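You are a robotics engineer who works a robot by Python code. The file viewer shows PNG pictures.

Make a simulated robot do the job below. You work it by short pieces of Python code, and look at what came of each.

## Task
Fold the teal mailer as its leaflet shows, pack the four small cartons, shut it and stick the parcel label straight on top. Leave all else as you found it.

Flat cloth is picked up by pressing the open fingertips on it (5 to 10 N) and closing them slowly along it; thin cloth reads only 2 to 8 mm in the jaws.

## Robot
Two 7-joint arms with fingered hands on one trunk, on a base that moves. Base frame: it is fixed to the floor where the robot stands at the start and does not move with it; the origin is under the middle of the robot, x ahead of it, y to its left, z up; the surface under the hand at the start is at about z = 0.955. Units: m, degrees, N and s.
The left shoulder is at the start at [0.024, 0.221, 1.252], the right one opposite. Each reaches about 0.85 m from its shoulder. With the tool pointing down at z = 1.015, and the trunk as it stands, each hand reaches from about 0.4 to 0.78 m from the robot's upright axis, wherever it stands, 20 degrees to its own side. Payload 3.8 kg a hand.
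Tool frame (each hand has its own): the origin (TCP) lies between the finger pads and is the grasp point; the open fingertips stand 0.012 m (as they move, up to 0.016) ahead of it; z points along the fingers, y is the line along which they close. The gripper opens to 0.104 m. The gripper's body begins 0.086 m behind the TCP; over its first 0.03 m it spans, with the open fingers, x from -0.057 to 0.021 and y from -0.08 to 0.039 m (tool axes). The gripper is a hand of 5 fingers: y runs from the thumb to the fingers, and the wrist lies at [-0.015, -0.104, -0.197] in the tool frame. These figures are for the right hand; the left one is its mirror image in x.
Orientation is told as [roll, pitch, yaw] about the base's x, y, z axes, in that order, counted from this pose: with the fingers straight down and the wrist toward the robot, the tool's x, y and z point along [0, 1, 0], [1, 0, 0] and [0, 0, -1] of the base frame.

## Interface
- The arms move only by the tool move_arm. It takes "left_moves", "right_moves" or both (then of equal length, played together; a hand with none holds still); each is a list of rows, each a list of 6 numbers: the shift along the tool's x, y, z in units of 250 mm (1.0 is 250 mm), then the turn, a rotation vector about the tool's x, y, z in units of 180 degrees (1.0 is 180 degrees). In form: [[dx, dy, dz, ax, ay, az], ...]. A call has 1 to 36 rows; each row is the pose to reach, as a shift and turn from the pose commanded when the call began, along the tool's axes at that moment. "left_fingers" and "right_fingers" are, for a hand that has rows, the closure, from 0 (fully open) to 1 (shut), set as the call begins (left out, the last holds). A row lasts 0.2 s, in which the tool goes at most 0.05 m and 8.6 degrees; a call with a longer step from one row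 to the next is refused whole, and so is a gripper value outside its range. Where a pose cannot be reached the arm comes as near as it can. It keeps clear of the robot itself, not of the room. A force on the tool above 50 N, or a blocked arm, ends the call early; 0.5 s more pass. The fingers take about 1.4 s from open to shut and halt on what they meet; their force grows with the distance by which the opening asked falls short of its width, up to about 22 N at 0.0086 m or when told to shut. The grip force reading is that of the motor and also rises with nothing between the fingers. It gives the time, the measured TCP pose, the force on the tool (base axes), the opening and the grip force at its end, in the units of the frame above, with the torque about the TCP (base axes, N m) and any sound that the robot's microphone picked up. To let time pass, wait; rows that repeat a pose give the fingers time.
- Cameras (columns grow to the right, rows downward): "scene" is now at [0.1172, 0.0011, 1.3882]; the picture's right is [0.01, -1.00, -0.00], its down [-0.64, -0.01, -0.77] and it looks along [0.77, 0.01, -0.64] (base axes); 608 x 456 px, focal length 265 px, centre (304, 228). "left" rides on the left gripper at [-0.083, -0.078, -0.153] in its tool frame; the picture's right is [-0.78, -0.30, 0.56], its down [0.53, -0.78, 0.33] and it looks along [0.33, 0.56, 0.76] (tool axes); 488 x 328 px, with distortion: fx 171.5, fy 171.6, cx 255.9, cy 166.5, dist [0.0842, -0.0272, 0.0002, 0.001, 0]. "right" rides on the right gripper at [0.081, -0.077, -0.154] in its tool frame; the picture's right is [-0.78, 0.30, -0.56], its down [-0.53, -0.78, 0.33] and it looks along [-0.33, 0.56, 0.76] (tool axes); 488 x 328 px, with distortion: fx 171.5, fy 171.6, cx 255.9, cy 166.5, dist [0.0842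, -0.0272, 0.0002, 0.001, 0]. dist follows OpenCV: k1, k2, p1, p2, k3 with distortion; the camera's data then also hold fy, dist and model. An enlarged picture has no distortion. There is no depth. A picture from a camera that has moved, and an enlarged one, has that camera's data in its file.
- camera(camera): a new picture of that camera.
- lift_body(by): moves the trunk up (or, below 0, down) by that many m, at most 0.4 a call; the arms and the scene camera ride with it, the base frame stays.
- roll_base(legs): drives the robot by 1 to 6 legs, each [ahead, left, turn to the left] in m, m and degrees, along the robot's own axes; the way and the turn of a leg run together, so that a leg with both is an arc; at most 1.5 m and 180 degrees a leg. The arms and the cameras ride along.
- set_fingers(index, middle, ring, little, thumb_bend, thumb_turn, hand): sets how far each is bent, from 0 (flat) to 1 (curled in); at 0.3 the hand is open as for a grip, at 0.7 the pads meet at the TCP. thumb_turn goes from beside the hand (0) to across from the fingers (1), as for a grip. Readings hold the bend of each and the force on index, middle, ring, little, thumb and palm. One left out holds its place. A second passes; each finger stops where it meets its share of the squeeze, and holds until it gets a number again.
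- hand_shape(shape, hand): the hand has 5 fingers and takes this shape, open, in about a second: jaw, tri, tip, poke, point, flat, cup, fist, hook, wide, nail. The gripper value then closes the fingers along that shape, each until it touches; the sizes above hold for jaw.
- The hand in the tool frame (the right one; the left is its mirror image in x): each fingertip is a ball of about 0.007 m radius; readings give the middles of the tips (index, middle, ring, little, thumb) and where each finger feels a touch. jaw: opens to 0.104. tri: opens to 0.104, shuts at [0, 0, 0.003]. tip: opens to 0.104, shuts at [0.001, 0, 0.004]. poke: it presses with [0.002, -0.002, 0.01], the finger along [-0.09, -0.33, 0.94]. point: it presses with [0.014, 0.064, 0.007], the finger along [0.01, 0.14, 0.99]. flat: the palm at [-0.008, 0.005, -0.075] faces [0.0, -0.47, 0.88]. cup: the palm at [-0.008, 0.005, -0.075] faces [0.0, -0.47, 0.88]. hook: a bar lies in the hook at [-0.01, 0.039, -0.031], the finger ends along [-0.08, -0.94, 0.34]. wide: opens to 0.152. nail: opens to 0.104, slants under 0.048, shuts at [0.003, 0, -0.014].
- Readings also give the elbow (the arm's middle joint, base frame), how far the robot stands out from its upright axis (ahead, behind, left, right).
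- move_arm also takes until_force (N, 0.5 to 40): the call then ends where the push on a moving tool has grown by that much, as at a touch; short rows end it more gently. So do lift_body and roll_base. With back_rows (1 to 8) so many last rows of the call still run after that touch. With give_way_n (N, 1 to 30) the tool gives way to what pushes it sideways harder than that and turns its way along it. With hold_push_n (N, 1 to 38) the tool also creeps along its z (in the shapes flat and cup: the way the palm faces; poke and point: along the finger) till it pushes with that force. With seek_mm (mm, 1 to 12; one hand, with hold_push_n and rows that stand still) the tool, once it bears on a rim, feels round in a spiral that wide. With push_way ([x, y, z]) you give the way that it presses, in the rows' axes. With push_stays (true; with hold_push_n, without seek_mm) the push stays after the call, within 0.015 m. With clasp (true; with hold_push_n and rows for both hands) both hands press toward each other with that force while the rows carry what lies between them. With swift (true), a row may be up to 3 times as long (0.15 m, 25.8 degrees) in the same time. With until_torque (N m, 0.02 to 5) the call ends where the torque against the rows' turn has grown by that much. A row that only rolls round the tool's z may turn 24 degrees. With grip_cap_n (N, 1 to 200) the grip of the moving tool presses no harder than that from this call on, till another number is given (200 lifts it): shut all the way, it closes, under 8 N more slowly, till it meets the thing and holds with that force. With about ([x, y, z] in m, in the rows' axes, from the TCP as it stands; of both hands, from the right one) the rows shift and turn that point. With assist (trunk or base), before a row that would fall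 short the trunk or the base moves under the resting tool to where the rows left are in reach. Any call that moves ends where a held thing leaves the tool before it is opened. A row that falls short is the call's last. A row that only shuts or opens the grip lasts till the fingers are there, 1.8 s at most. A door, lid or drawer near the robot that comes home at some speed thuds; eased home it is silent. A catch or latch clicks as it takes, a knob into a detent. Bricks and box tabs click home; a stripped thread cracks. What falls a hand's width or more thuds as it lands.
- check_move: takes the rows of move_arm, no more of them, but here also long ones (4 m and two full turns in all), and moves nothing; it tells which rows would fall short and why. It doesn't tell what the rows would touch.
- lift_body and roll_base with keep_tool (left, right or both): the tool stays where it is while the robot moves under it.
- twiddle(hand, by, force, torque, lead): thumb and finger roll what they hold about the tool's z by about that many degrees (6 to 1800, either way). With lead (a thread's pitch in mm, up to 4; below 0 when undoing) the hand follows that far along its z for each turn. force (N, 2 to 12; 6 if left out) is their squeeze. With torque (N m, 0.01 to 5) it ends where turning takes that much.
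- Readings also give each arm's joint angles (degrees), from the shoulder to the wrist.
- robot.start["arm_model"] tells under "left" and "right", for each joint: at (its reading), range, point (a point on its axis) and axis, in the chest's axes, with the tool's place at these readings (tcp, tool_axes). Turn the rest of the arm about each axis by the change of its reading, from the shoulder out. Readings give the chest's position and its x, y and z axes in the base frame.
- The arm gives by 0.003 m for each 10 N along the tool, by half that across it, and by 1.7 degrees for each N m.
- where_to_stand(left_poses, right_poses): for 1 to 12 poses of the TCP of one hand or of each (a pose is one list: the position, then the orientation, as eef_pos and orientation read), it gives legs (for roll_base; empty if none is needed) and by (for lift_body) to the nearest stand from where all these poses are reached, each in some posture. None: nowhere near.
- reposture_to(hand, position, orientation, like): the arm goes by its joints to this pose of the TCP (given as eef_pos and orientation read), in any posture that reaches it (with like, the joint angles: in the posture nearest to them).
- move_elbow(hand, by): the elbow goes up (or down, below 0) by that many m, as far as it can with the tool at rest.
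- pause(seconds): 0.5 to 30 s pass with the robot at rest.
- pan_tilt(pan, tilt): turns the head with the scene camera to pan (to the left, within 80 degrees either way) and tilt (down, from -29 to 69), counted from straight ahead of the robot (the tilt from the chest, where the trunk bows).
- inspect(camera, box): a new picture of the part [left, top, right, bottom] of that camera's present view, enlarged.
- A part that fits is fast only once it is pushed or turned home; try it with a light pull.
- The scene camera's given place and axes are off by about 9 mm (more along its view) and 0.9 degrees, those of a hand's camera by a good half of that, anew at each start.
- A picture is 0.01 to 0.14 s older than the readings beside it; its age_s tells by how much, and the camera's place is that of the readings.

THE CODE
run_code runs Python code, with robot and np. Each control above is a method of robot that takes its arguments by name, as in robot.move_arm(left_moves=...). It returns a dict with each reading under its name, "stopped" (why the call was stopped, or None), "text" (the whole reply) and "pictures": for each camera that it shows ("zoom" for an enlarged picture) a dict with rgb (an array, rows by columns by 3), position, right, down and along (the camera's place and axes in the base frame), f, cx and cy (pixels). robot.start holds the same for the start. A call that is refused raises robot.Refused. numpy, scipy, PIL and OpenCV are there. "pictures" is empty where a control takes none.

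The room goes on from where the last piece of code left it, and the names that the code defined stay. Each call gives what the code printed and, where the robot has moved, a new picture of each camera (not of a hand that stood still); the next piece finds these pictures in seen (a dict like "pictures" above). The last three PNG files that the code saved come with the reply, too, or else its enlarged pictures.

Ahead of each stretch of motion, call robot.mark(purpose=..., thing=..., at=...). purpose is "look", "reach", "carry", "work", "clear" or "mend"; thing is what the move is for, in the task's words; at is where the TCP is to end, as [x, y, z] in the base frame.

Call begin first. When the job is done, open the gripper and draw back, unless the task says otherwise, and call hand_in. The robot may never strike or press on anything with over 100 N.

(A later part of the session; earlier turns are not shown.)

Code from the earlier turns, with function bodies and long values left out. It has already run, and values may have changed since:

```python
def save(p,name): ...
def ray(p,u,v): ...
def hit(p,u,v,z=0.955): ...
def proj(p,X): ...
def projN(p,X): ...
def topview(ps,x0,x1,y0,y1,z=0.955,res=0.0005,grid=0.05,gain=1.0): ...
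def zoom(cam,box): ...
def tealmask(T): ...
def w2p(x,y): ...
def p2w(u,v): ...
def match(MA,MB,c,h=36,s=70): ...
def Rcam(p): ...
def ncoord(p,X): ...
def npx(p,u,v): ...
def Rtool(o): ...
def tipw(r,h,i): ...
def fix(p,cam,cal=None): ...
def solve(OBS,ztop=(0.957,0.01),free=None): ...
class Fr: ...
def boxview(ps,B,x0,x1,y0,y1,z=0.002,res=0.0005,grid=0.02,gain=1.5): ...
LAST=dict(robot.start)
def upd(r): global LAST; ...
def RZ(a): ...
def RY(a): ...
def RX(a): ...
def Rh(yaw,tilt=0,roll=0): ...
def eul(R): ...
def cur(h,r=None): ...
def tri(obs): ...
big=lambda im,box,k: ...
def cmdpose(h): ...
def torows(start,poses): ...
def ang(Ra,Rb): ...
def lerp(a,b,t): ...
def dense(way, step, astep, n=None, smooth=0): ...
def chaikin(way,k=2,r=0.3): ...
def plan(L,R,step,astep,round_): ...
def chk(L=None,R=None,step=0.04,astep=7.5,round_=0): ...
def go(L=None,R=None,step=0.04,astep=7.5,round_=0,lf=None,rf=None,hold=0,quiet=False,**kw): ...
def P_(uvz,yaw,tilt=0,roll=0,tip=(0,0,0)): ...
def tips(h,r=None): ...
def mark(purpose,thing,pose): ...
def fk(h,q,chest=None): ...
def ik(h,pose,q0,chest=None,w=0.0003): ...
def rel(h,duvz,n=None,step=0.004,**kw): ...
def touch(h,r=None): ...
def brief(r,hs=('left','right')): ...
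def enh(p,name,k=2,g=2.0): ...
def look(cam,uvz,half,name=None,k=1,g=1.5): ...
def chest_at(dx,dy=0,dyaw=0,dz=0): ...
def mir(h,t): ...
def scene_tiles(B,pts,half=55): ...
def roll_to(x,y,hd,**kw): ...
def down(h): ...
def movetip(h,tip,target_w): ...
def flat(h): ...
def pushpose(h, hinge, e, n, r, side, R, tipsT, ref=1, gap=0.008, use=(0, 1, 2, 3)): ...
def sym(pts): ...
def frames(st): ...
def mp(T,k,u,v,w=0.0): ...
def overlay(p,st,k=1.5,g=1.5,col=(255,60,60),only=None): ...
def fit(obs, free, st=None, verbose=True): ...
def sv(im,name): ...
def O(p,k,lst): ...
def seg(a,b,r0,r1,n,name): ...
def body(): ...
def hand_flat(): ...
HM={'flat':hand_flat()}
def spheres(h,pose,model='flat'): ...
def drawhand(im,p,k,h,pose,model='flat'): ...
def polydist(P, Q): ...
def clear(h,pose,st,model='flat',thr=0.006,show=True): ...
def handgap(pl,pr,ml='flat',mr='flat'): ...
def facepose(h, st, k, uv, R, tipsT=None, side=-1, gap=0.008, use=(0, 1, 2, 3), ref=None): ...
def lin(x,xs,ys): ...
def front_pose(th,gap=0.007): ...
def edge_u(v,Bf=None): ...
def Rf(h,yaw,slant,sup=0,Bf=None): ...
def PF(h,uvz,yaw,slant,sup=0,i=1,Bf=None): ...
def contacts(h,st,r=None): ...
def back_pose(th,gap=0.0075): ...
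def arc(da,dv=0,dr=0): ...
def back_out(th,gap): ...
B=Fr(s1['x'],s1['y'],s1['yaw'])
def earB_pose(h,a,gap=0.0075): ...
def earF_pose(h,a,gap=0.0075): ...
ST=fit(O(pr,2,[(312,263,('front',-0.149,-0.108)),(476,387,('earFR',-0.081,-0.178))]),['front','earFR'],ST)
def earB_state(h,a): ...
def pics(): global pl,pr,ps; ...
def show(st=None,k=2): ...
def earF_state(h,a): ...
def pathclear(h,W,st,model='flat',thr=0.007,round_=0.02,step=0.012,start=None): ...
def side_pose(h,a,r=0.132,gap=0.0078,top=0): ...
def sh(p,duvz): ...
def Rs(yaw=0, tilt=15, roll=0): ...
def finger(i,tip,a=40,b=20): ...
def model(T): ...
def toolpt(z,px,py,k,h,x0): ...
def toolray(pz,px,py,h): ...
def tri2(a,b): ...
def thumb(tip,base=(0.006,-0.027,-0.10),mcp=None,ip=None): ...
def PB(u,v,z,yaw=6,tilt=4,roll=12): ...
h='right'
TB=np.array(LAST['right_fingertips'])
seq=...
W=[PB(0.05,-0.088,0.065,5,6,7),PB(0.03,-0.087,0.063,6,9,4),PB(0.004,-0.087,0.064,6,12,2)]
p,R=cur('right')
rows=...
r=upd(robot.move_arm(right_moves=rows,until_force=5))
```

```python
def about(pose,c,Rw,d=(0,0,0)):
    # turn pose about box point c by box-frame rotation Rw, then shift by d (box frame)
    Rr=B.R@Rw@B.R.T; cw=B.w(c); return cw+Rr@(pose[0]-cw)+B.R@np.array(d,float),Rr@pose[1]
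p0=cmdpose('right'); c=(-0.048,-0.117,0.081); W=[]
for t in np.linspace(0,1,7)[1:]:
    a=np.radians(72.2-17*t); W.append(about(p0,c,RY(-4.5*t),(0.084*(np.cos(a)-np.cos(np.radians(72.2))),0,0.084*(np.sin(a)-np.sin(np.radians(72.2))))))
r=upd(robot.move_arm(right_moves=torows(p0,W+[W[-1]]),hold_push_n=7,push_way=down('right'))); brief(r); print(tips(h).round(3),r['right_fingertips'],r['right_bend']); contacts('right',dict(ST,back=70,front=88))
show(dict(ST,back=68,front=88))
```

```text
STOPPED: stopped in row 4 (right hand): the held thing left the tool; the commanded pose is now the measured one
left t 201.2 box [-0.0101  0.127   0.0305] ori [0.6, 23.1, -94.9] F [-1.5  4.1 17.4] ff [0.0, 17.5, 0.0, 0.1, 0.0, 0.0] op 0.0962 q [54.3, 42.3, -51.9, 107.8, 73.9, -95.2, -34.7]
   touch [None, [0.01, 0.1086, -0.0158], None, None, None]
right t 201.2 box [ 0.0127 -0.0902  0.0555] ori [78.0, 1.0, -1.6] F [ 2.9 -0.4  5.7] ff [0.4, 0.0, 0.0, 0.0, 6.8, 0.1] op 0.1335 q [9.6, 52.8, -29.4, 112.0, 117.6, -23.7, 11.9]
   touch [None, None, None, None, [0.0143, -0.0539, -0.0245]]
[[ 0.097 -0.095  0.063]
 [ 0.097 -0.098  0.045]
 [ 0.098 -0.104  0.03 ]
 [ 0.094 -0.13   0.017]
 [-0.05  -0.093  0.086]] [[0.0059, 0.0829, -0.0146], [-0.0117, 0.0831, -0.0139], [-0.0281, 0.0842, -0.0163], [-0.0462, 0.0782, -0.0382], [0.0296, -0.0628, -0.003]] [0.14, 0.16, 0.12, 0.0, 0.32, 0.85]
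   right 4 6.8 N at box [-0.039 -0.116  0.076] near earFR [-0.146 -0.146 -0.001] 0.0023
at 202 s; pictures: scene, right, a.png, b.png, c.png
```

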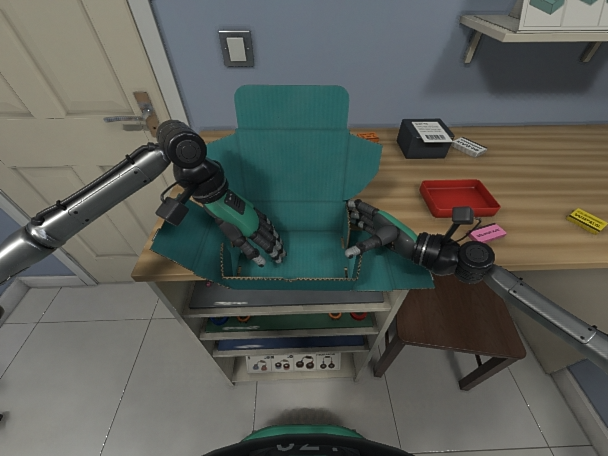

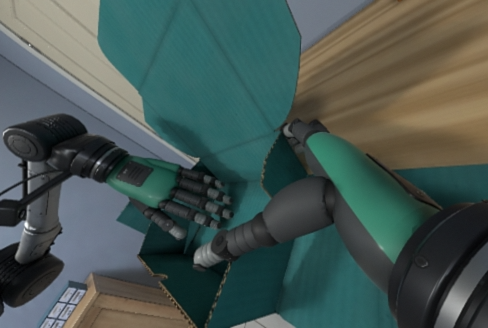

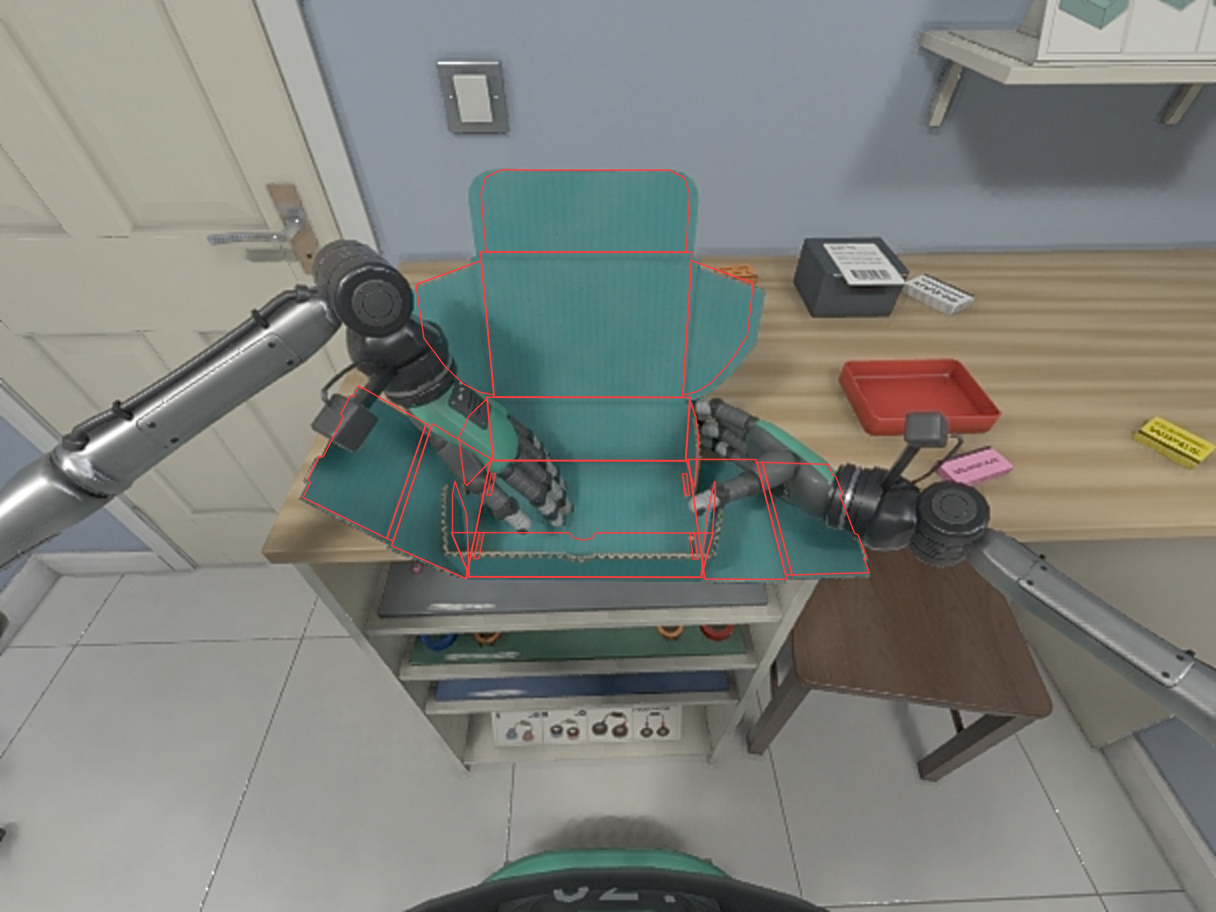

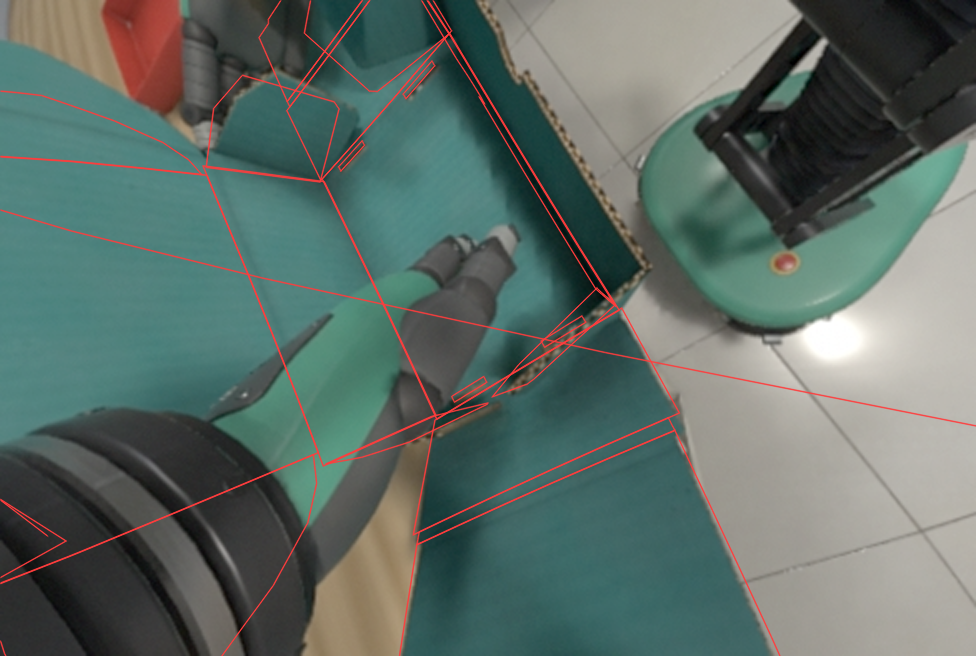

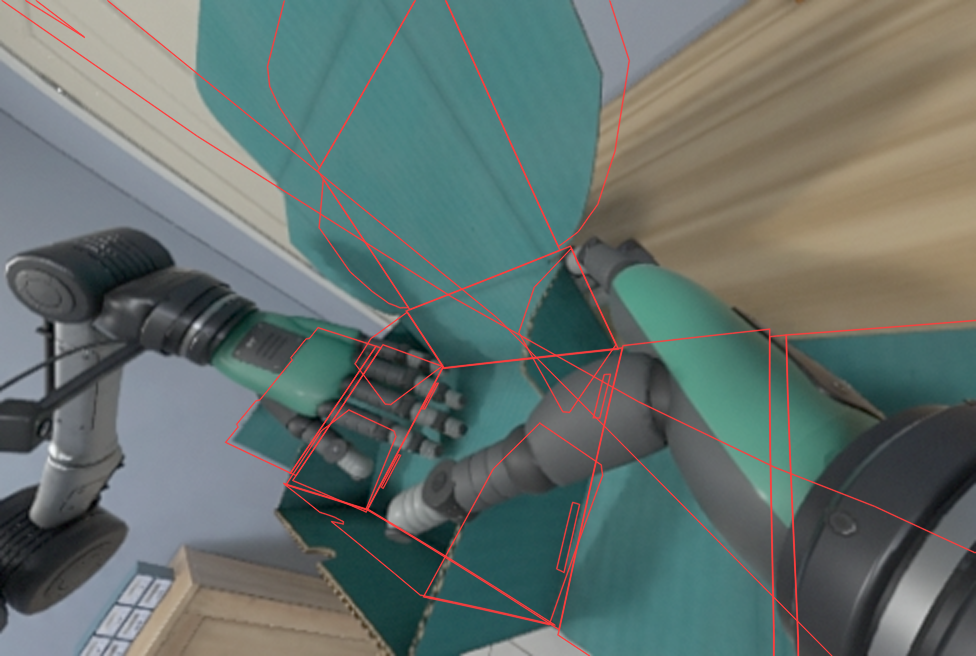

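```python
p0=cur('right'); c=(-0.039,-0.116,0.076); W=[]
for t in np.linspace(0,1,6)[1:]:
    a=np.radians(65-13*t); W.append(about(p0,c,RY(-3*t),(0.083*(np.cos(a)-np.cos(np.radians(65))),0,0.083*(np.sin(a)-np.sin(np.radians(65))))))
r=upd(robot.move_arm(right_moves=torows(p0,W+[W[-1]]),hold_push_n=8,push_way=down('right'))); brief(r); print(tips(h).round(3),r['right_fingertips'],r['right_bend']); contacts('right',dict(ST,back=70,front=88))
show(dict(ST,back=72,front=88))
```

```text
STOPPED: stopped in row 3 (right hand): the held thing left the tool; the commanded pose is now the measured one
left t 202.5 box [-0.0101  0.127   0.0304] ori [0.6, 23.1, -94.9] F [-1.3  3.2 17.8] ff [0.0, 17.1, 0.0, 0.0, 0.0, 0.0] op 0.0962 q [54.3, 42.4, -51.9, 107.8, 73.9, -95.2, -34.7]
   touch [None, [0.0096, 0.1093, -0.0161], None, None, None]
right t 202.5 box [ 0.0168 -0.0899  0.0534] ori [77.7, 0.8, -1.4] F [ 1.  -1.   2.9] ff [0.3, 0.0, 0.1, 0.0, 2.8, 0.0] op 0.1362 q [10.0, 52.3, -29.4, 111.1, 117.5, -24.4, 11.6]
   touch [None, None, None, None, [0.0177, -0.0577, -0.0246]]
[[ 0.101 -0.095  0.061]
 [ 0.101 -0.098  0.044]
 [ 0.102 -0.103  0.028]
 [ 0.099 -0.129  0.015]
 [-0.049 -0.093  0.086]] [[0.0059, 0.0829, -0.0146], [-0.0117, 0.0831, -0.0139], [-0.0281, 0.0842, -0.0163], [-0.0462, 0.0782, -0.0382], [0.0318, -0.066, -0.0033]] [0.14, 0.16, 0.12, 0.0, 0.27, 0.8]
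   right 4 2.8 N at box [-0.038 -0.116  0.077] near earFR [-0.147 -0.147 -0.   ] 0.0034
at 203 s; pictures: scene, right, a.png, b.png, c.png
```

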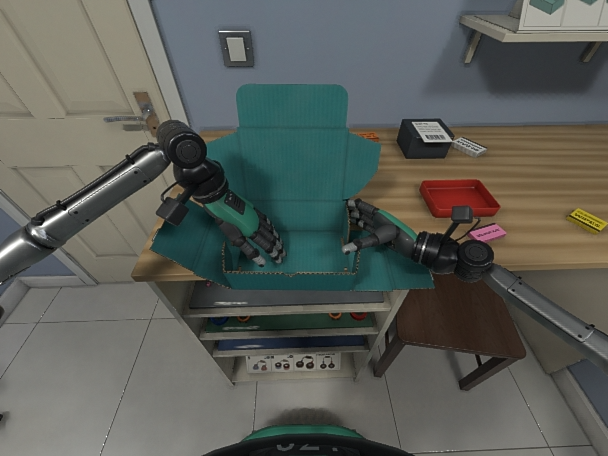

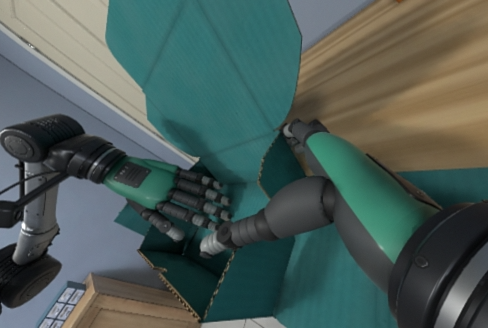

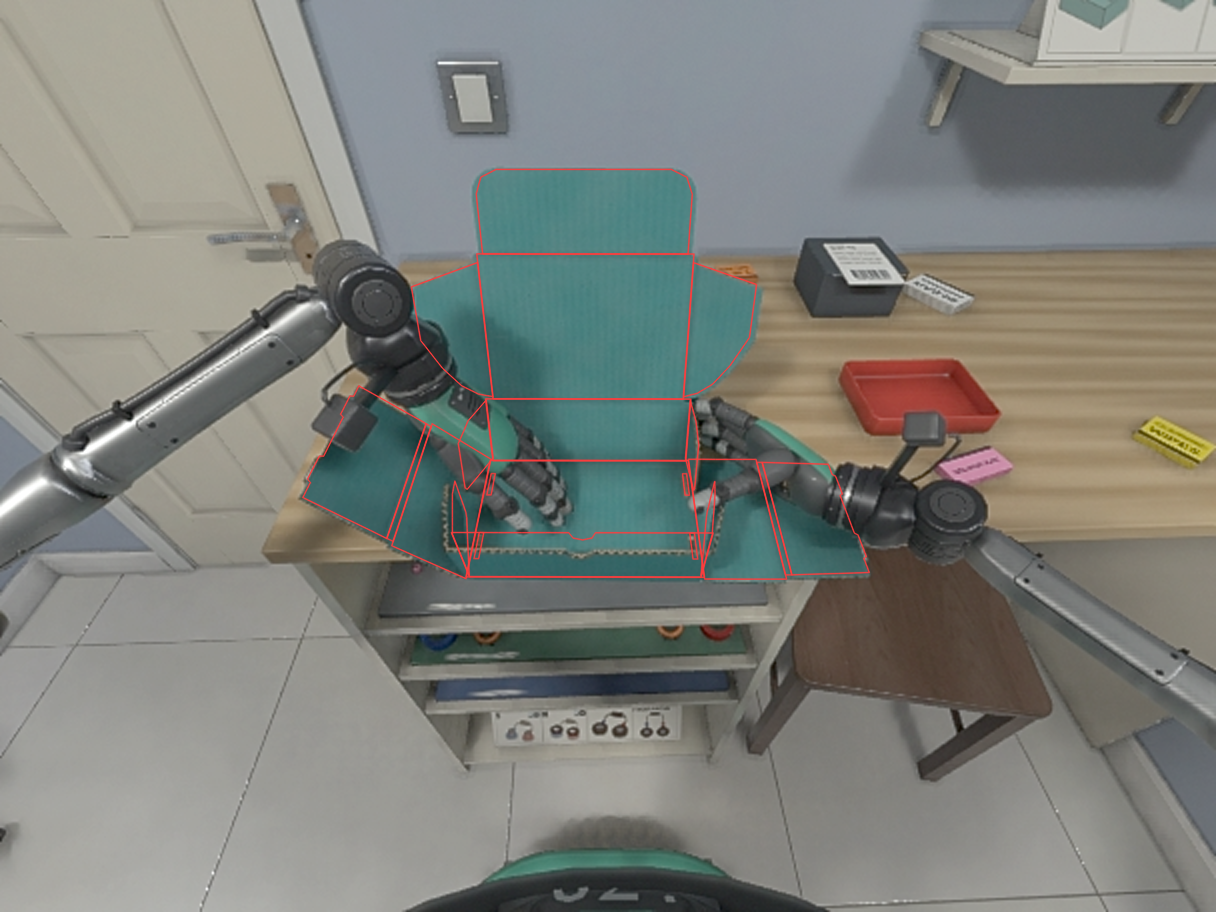

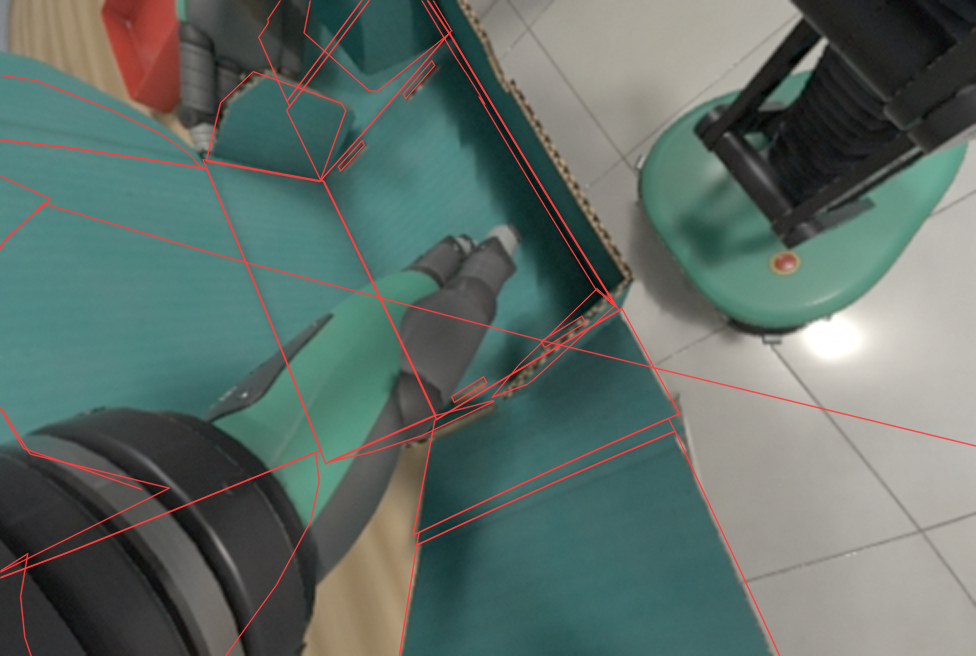

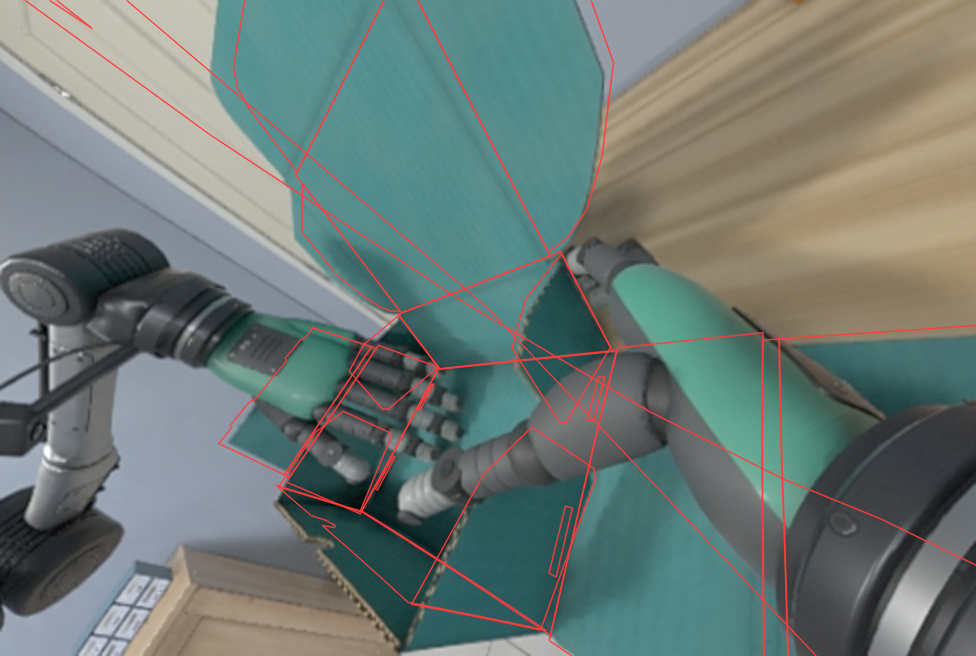

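```python
p0=cur('right'); c=(-0.038,-0.116,0.077); W=[about(p0,c,RY(-1.5),(0.008,0,-0.005)),about(p0,c,RY(-3),(0.015,0,-0.010))]
r=upd(robot.move_arm(right_moves=torows(p0,W+[W[-1]]*2),hold_push_n=8,push_way=down('right'))); brief(r); print(tips(h).round(3),r['right_fingertips'],r['right_bend']); contacts('right',dict(ST,back=70,front=88))
show(dict(ST,back=72,front=88))
```

```text
STOPPED: stopped in row 2 (right hand): the held thing left the tool; the commanded pose is now the measured one
left t 204.3 box [-0.0102  0.127   0.0304] ori [0.7, 23.1, -94.9] F [-1.7  3.9 17. ] ff [0.0, 17.1, 0.0, 0.0, 0.0, 0.0] op 0.0962 q [54.3, 42.4, -51.9, 107.8, 73.9, -95.2, -34.7]
   touch [None, [0.0099, 0.109, -0.0161], None, None, None]
right t 204.3 box [ 0.0191 -0.0916  0.0523] ori [77.5, 1.0, -1.3] F [ 2.2 -1.5  3.1] ff [0.5, 0.0, 0.0, 0.0, 3.0, 0.1] op 0.1356 q [10.9, 51.7, -29.7, 110.2, 117.0, -25.2, 12.0]
   touch [[0.0097, 0.0732, -0.0264], None, None, None, [0.0162, -0.0569, -0.0256]]
[[ 0.103 -0.096  0.06 ]
 [ 0.103 -0.099  0.042]
 [ 0.105 -0.105  0.027]
 [ 0.101 -0.131  0.014]
 [-0.045 -0.094  0.083]] [[0.0059, 0.0829, -0.0146], [-0.0117, 0.0831, -0.0139], [-0.0281, 0.0842, -0.0163], [-0.0462, 0.0782, -0.0382], [0.0296, -0.065, -0.0026]] [0.14, 0.16, 0.12, 0.0, 0.26, 0.81]
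   right 0 0.5 N at box [ 0.095 -0.108  0.066] near earBR [ 0.141 -0.11   0.   ] 0.0002
   right 4 3.0 N at box [-0.035 -0.119  0.075] near earFR [-0.145 -0.151 -0.003] 0.003
at 205 s; pictures: scene, right, a.png, b.png, c.png
```

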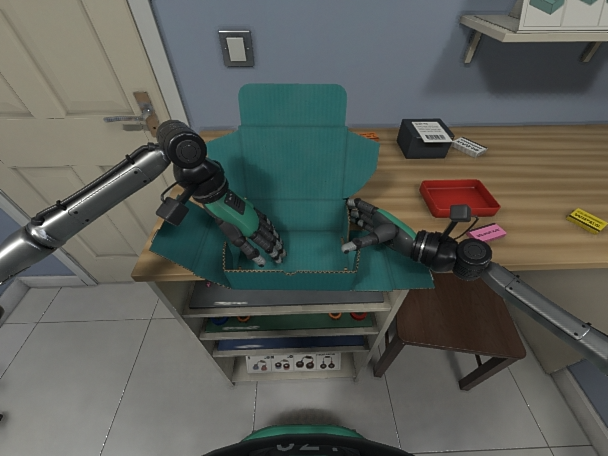

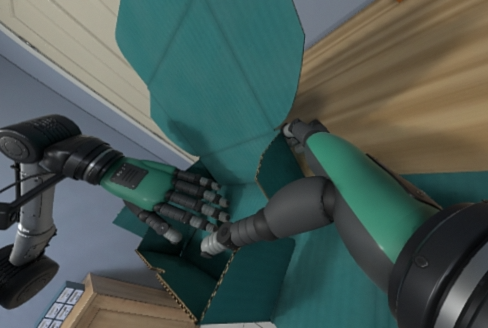

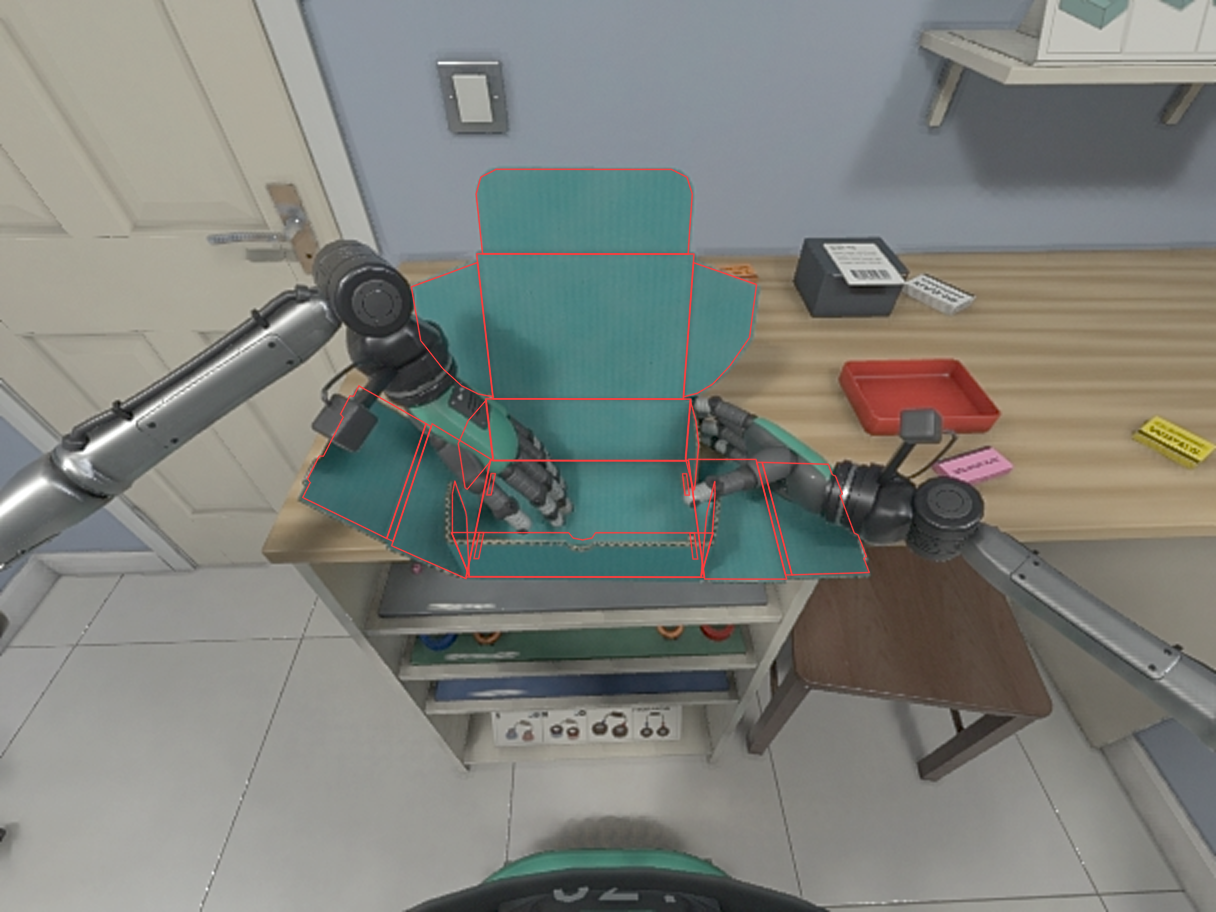

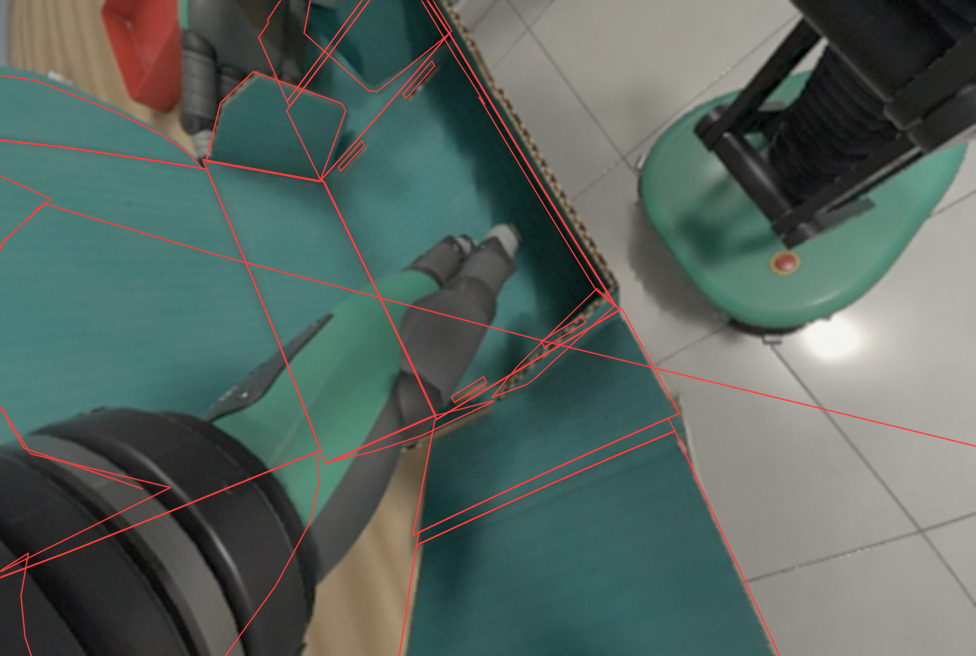

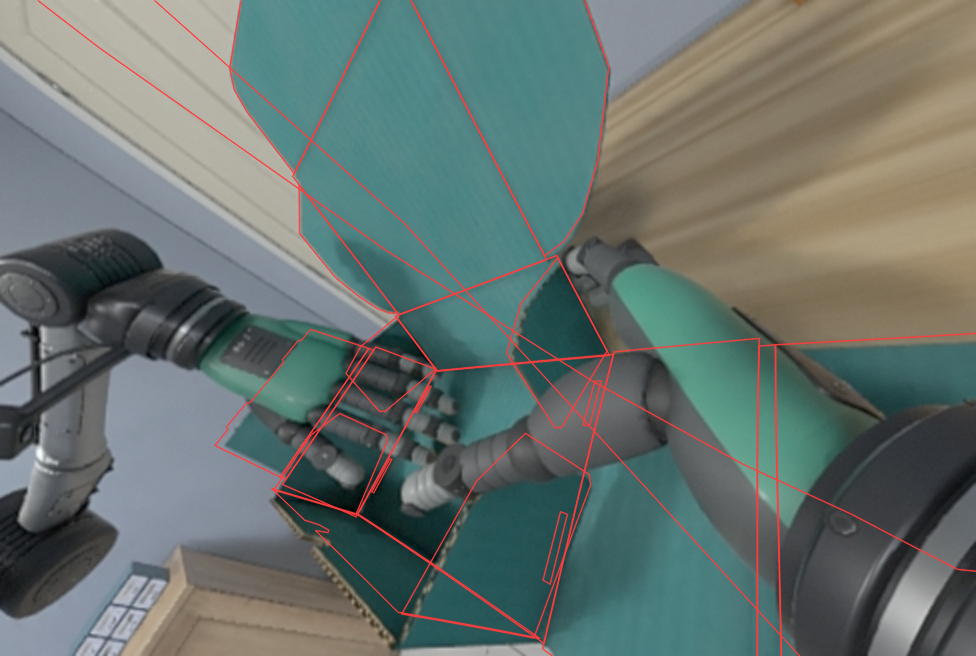

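```python
mark('work','front and back walls of the mailer',cur('right'))
r=upd(robot.set_fingers(index=0.285,middle=0.29,ring=0.28,thumb_bend=0.34,thumb_turn=0.88,hand='right')); brief(r,['right']); print(tips(h).round(3),r['right_fingertips'],r['right_bend'])
r=upd(robot.move_arm(right_moves=[[0]*6]*5,hold_push_n=9,push_way=down('right'),push_stays=True)); brief(r); print(tips(h).round(3),r['right_fingertips'],r['right_bend']); contacts('right',dict(ST,back=90,front=90))
show(dict(ST,back=90,front=90))
```

```text
right t 205.9 box [ 0.0206 -0.0911  0.0538] ori [77.5, 1.1, -1.3] F [ 4.1 -1.6  7.6] ff [0.8, 0.1, 0.0, 0.0, 8.0, 0.1] op 0.1235 q [11.1, 51.9, -29.7, 110.2, 117.0, -25.1, 12.3]
   touch [[0.0123, 0.0696, -0.0264], None, None, None, [0.0111, -0.0536, -0.0245]]
[[ 0.102 -0.093  0.064]
 [ 0.097 -0.091  0.043]
 [ 0.098 -0.098  0.025]
 [ 0.102 -0.13   0.015]
 [-0.035 -0.091  0.079]] [[0.009, 0.081, -0.0122], [-0.0113, 0.0759, -0.0055], [-0.0297, 0.0772, -0.0085], [-0.0462, 0.0782, -0.0382], [0.0247, -0.0554, 0.0006]] [0.15, 0.2, 0.18, 0.0, 0.33, 0.88]
left t 207.5 box [-0.0098  0.1269  0.0304] ori [0.5, 23.0, -95.0] F [-2.2  2.6 18.8] ff [0.0, 17.4, 0.1, 0.1, 0.0, 0.0] op 0.0962 q [54.3, 42.4, -51.8, 107.8, 73.9, -95.2, -34.8]
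   touch [None, [0.0104, 0.1094, -0.0151], None, None, None]
right t 207.5 box [ 0.0217 -0.0924  0.0506] ori [77.7, 1.2, -1.3] F [ 7.5 -2.8  8.5] ff [0.2, 1.0, 0.0, 0.1, 8.8, 0.0] op 0.1262 q [11.1, 51.5, -29.7, 109.7, 117.1, -25.5, 11.9]
   touch [None, [-0.0094, 0.0618, 0.0009], None, None, [0.0139, -0.0558, -0.0264]]
[[ 0.102 -0.093  0.062]
 [ 0.09  -0.087  0.038]
 [ 0.09  -0.094  0.023]
 [ 0.103 -0.132  0.012]
 [-0.038 -0.094  0.079]] [[0.0105, 0.0798, -0.0112], [-0.0109, 0.0683, 0.0012], [-0.0278, 0.0681, -0.0029], [-0.0462, 0.0782, -0.0382], [0.0273, -0.0601, -0.001]] [0.16, 0.24, 0.25, 0.0, 0.33, 0.83]
   right 1 1.0 N at box [ 0.083 -0.087  0.04 ] near back [ 0.112 -0.087 -0.009] 0.0094
   right 4 8.8 N at box [-0.031 -0.121  0.071] near earFR [-0.143 -0.152 -0.004] 0.0043
at 208 s; pictures: scene, right, a.png, b.png, c.png
```

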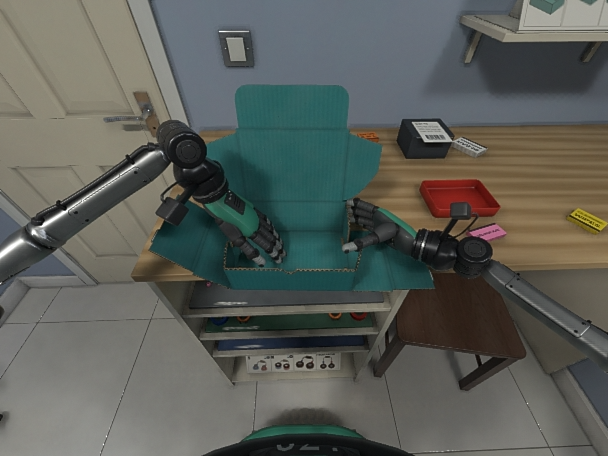

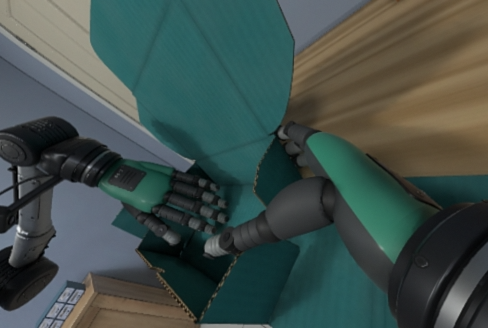

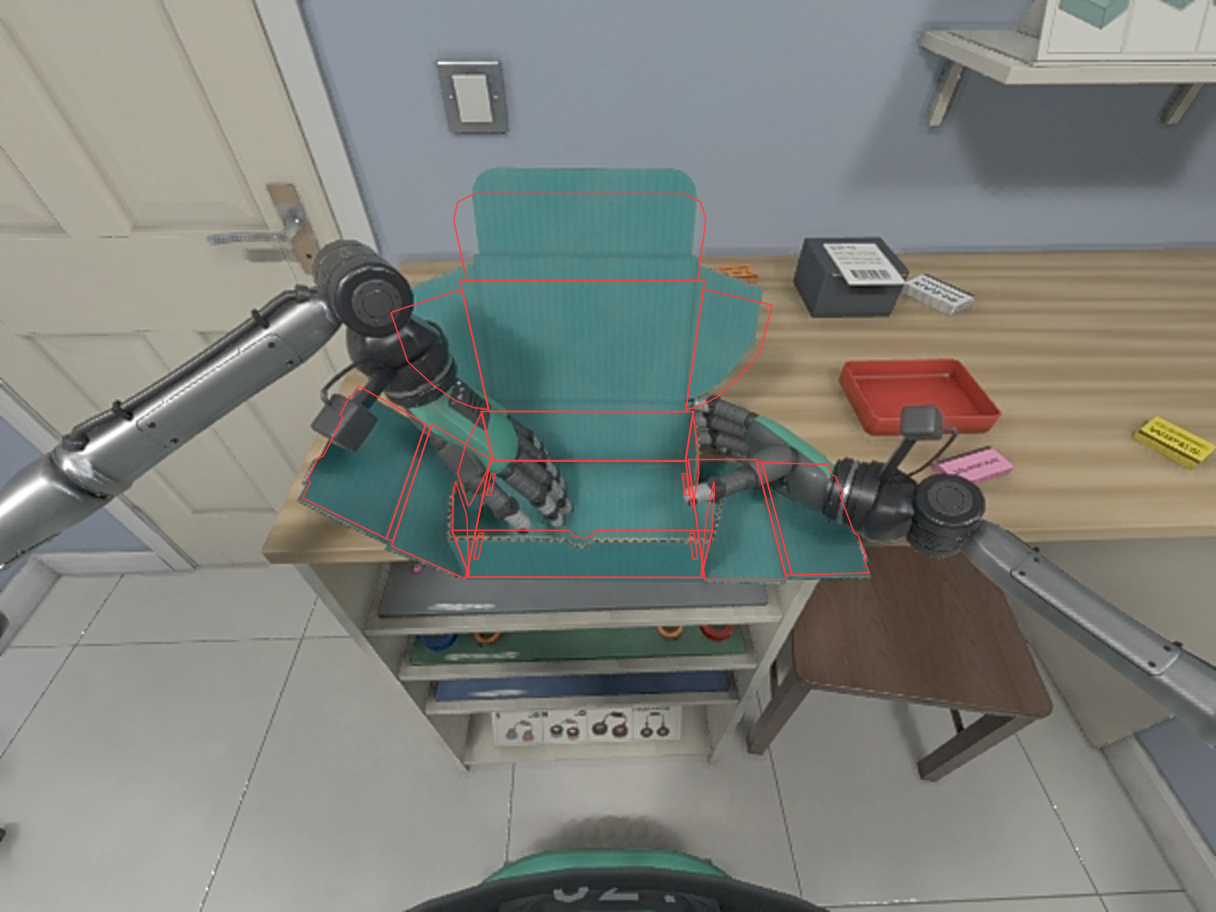

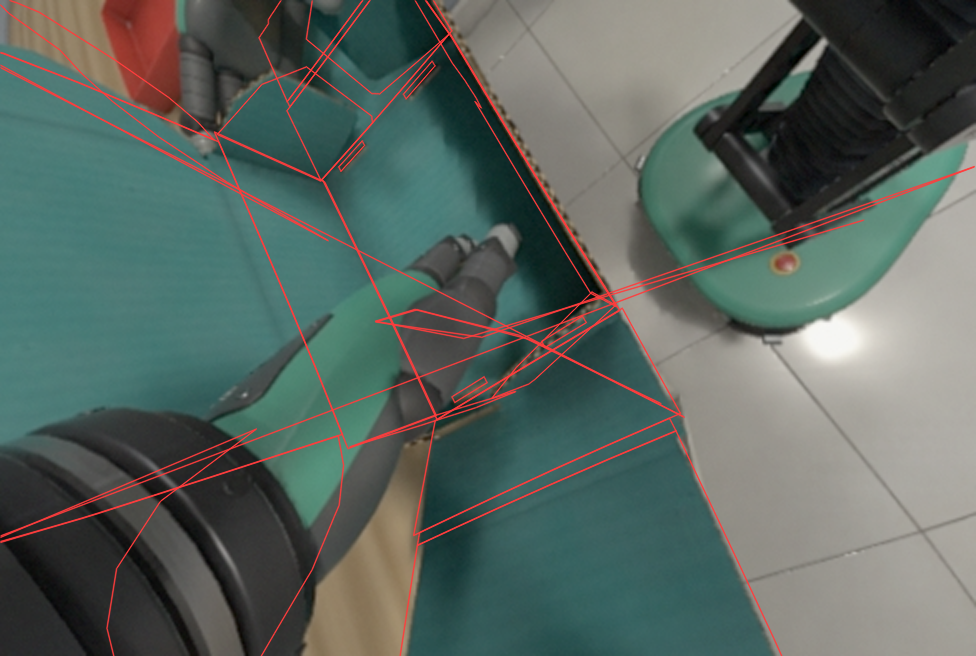

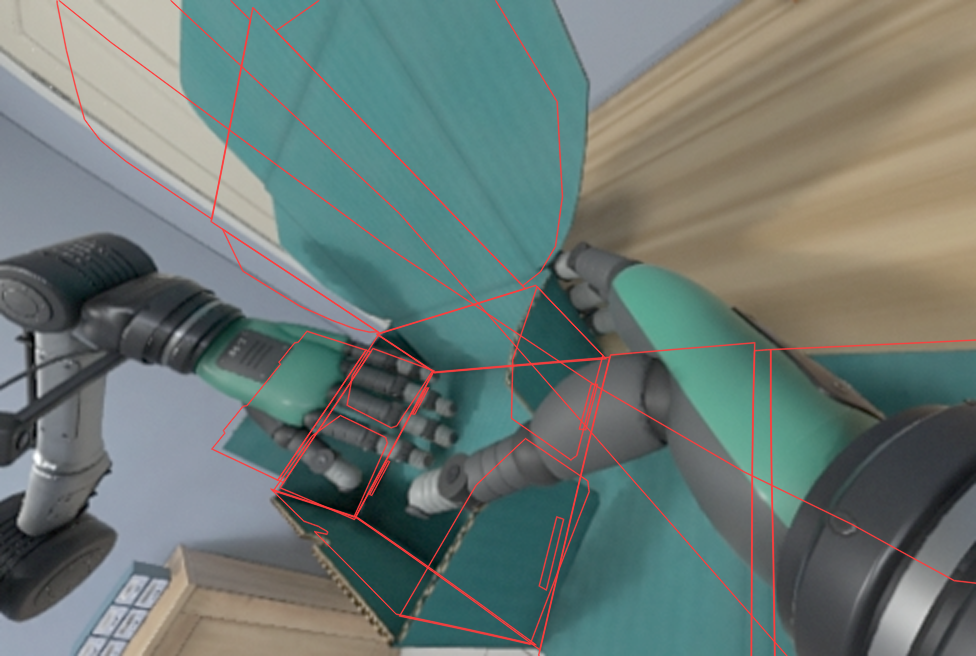

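```python
p0=cur('right'); c=(-0.031,-0.121,0.071); W=[about(p0,c,RY(-1),(0.003,0.001,-0.001)),about(p0,c,RY(-2),(0.006,0.002,-0.002))]
r=upd(robot.move_arm(right_moves=torows(p0,W+[W[-1]]*3),hold_push_n=9,push_way=down('right'),push_stays=True)); brief(r); print(tips(h).round(3),r['right_fingertips'],r['right_bend']); contacts('right',dict(ST,back=90,front=90))
show(dict(ST,back=85,front=90))
```

```text
STOPPED: stopped in row 4 (right hand): the held thing left the tool; the commanded pose is now the measured one
left t 209.3 box [-0.01    0.1269  0.0304] ori [0.5, 23.1, -94.9] F [-2.7  2.  17.3] ff [0.0, 17.1, 0.1, 0.1, 0.1, 0.0] op 0.0962 q [54.3, 42.4, -51.9, 107.8, 73.9, -95.2, -34.7]
   touch [None, [0.0099, 0.1091, -0.0159], None, None, None]
right t 209.3 box [ 0.0276 -0.0891  0.051 ] ori [77.0, -0.9, -1.1] F [ 3.3 -1.7  2.1] ff [0.1, 0.5, 0.1, 0.1, 3.3, 0.0] op 0.1319 q [11.4, 49.5, -29.2, 108.2, 116.8, -26.3, 9.2]
   touch [None, [-0.0082, 0.0586, 0.0037], None, None, [0.002, -0.0535, -0.0503]]
[[ 0.107 -0.087  0.065]
 [ 0.092 -0.082  0.04 ]
 [ 0.09  -0.089  0.024]
 [ 0.111 -0.128  0.016]
 [-0.04  -0.095  0.064]] [[0.011, 0.0796, -0.0094], [-0.0115, 0.0643, 0.0032], [-0.0282, 0.0617, 0.0], [-0.0462, 0.0782, -0.0382], [0.0142, -0.068, -0.0025]] [0.17, 0.27, 0.28, 0.0, 0.23, 0.9]
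   right 1 0.5 N at box [ 0.086 -0.081  0.043] near back [ 0.115 -0.081 -0.012] 0.0122
   right 4 3.3 N at box [-0.021 -0.143  0.063] near earFR [-0.135 -0.167 -0.024] 0.0242
at 209 s; pictures: scene, right, a.png, b.png, c.png
```

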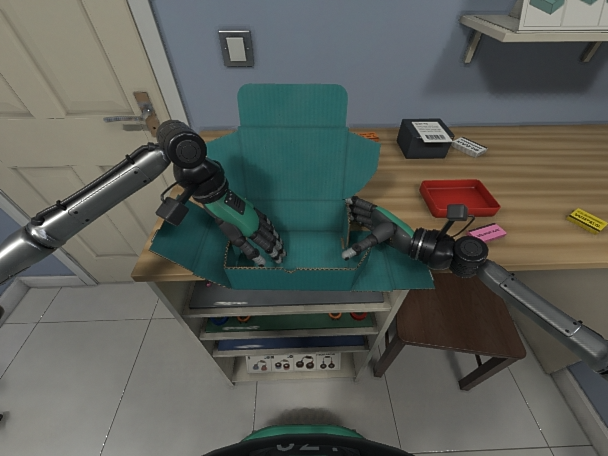

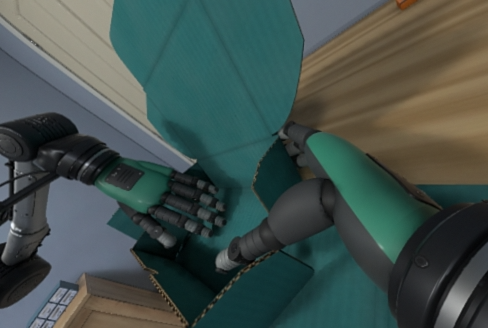

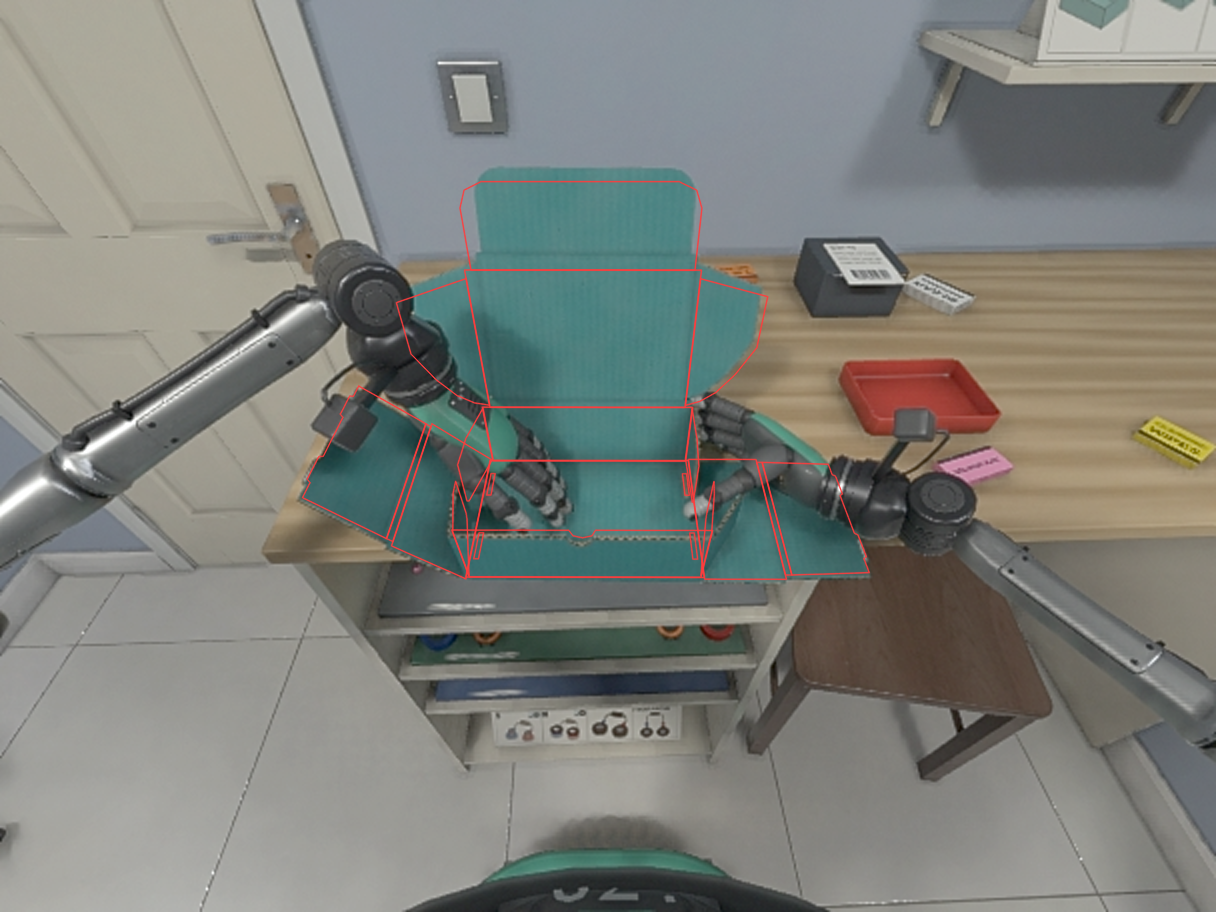

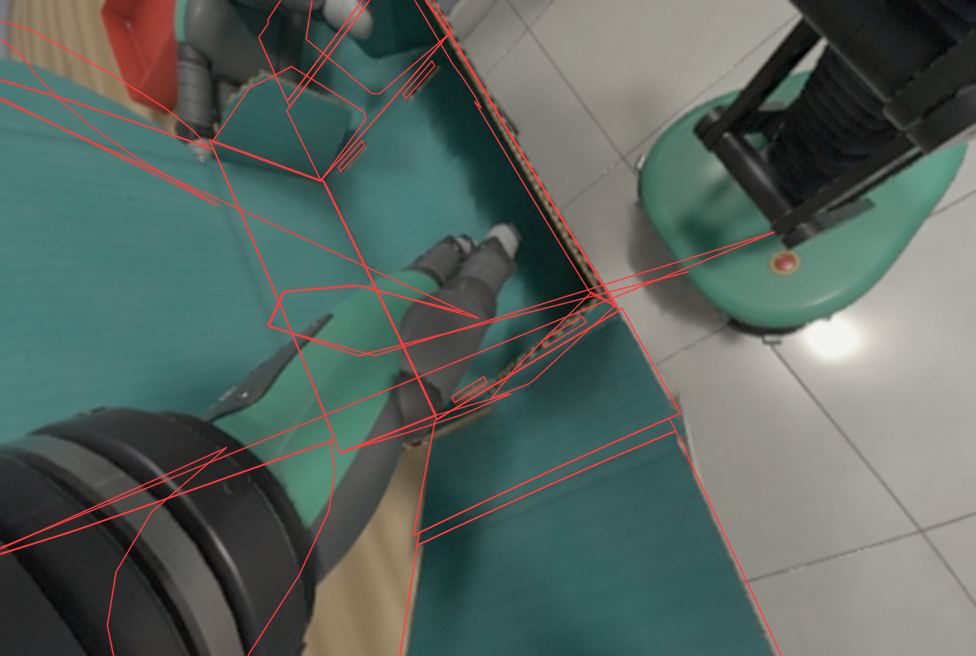

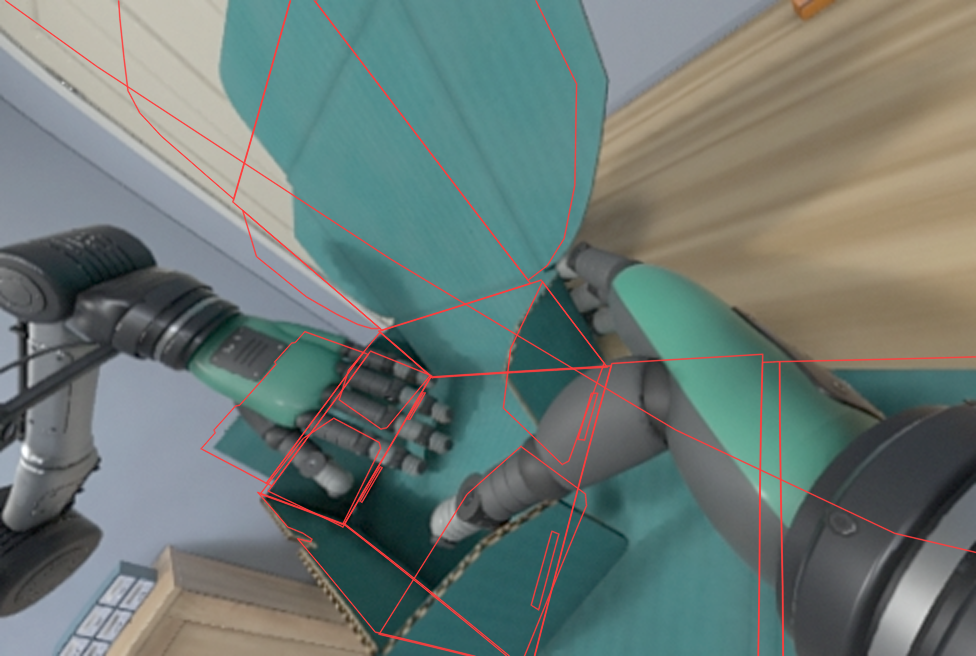

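```python
mark('mend','right front ear of the mailer',PB(0.016,-0.088,0.048,6,8,-3))
r=upd(robot.set_fingers(index=0.27,middle=0.27,ring=0.27,thumb_bend=0.22,thumb_turn=0.58,hand='right')); brief(r,['right']); print(tips(h).round(3),r['right_fingertips'],r['right_bend'])
```

```text
right t 210.7 box [ 0.0272 -0.0888  0.0506] ori [77.3, -1.2, -1.5] F [ 1.3 -1.4  0.5] ff [1.4, 0.0, 0.1, 0.0, 0.1, 0.0] op 0.1338 q [10.8, 49.1, -28.8, 108.3, 117.0, -25.9, 8.4]
   touch [[0.0109, 0.055, -0.0257], None, None, None, None]
[[ 0.103 -0.085  0.062]
 [ 0.091 -0.081  0.042]
 [ 0.092 -0.09   0.025]
 [ 0.11  -0.128  0.016]
 [-0.044 -0.095  0.086]] [[0.0088, 0.0757, -0.0054], [-0.0095, 0.0639, 0.0039], [-0.0279, 0.0641, -0.0014], [-0.0462, 0.0782, -0.0382], [0.0357, -0.0703, -0.0073]] [0.17, 0.27, 0.27, 0.0, 0.25, 0.74]
at 211 s; pictures: scene
```

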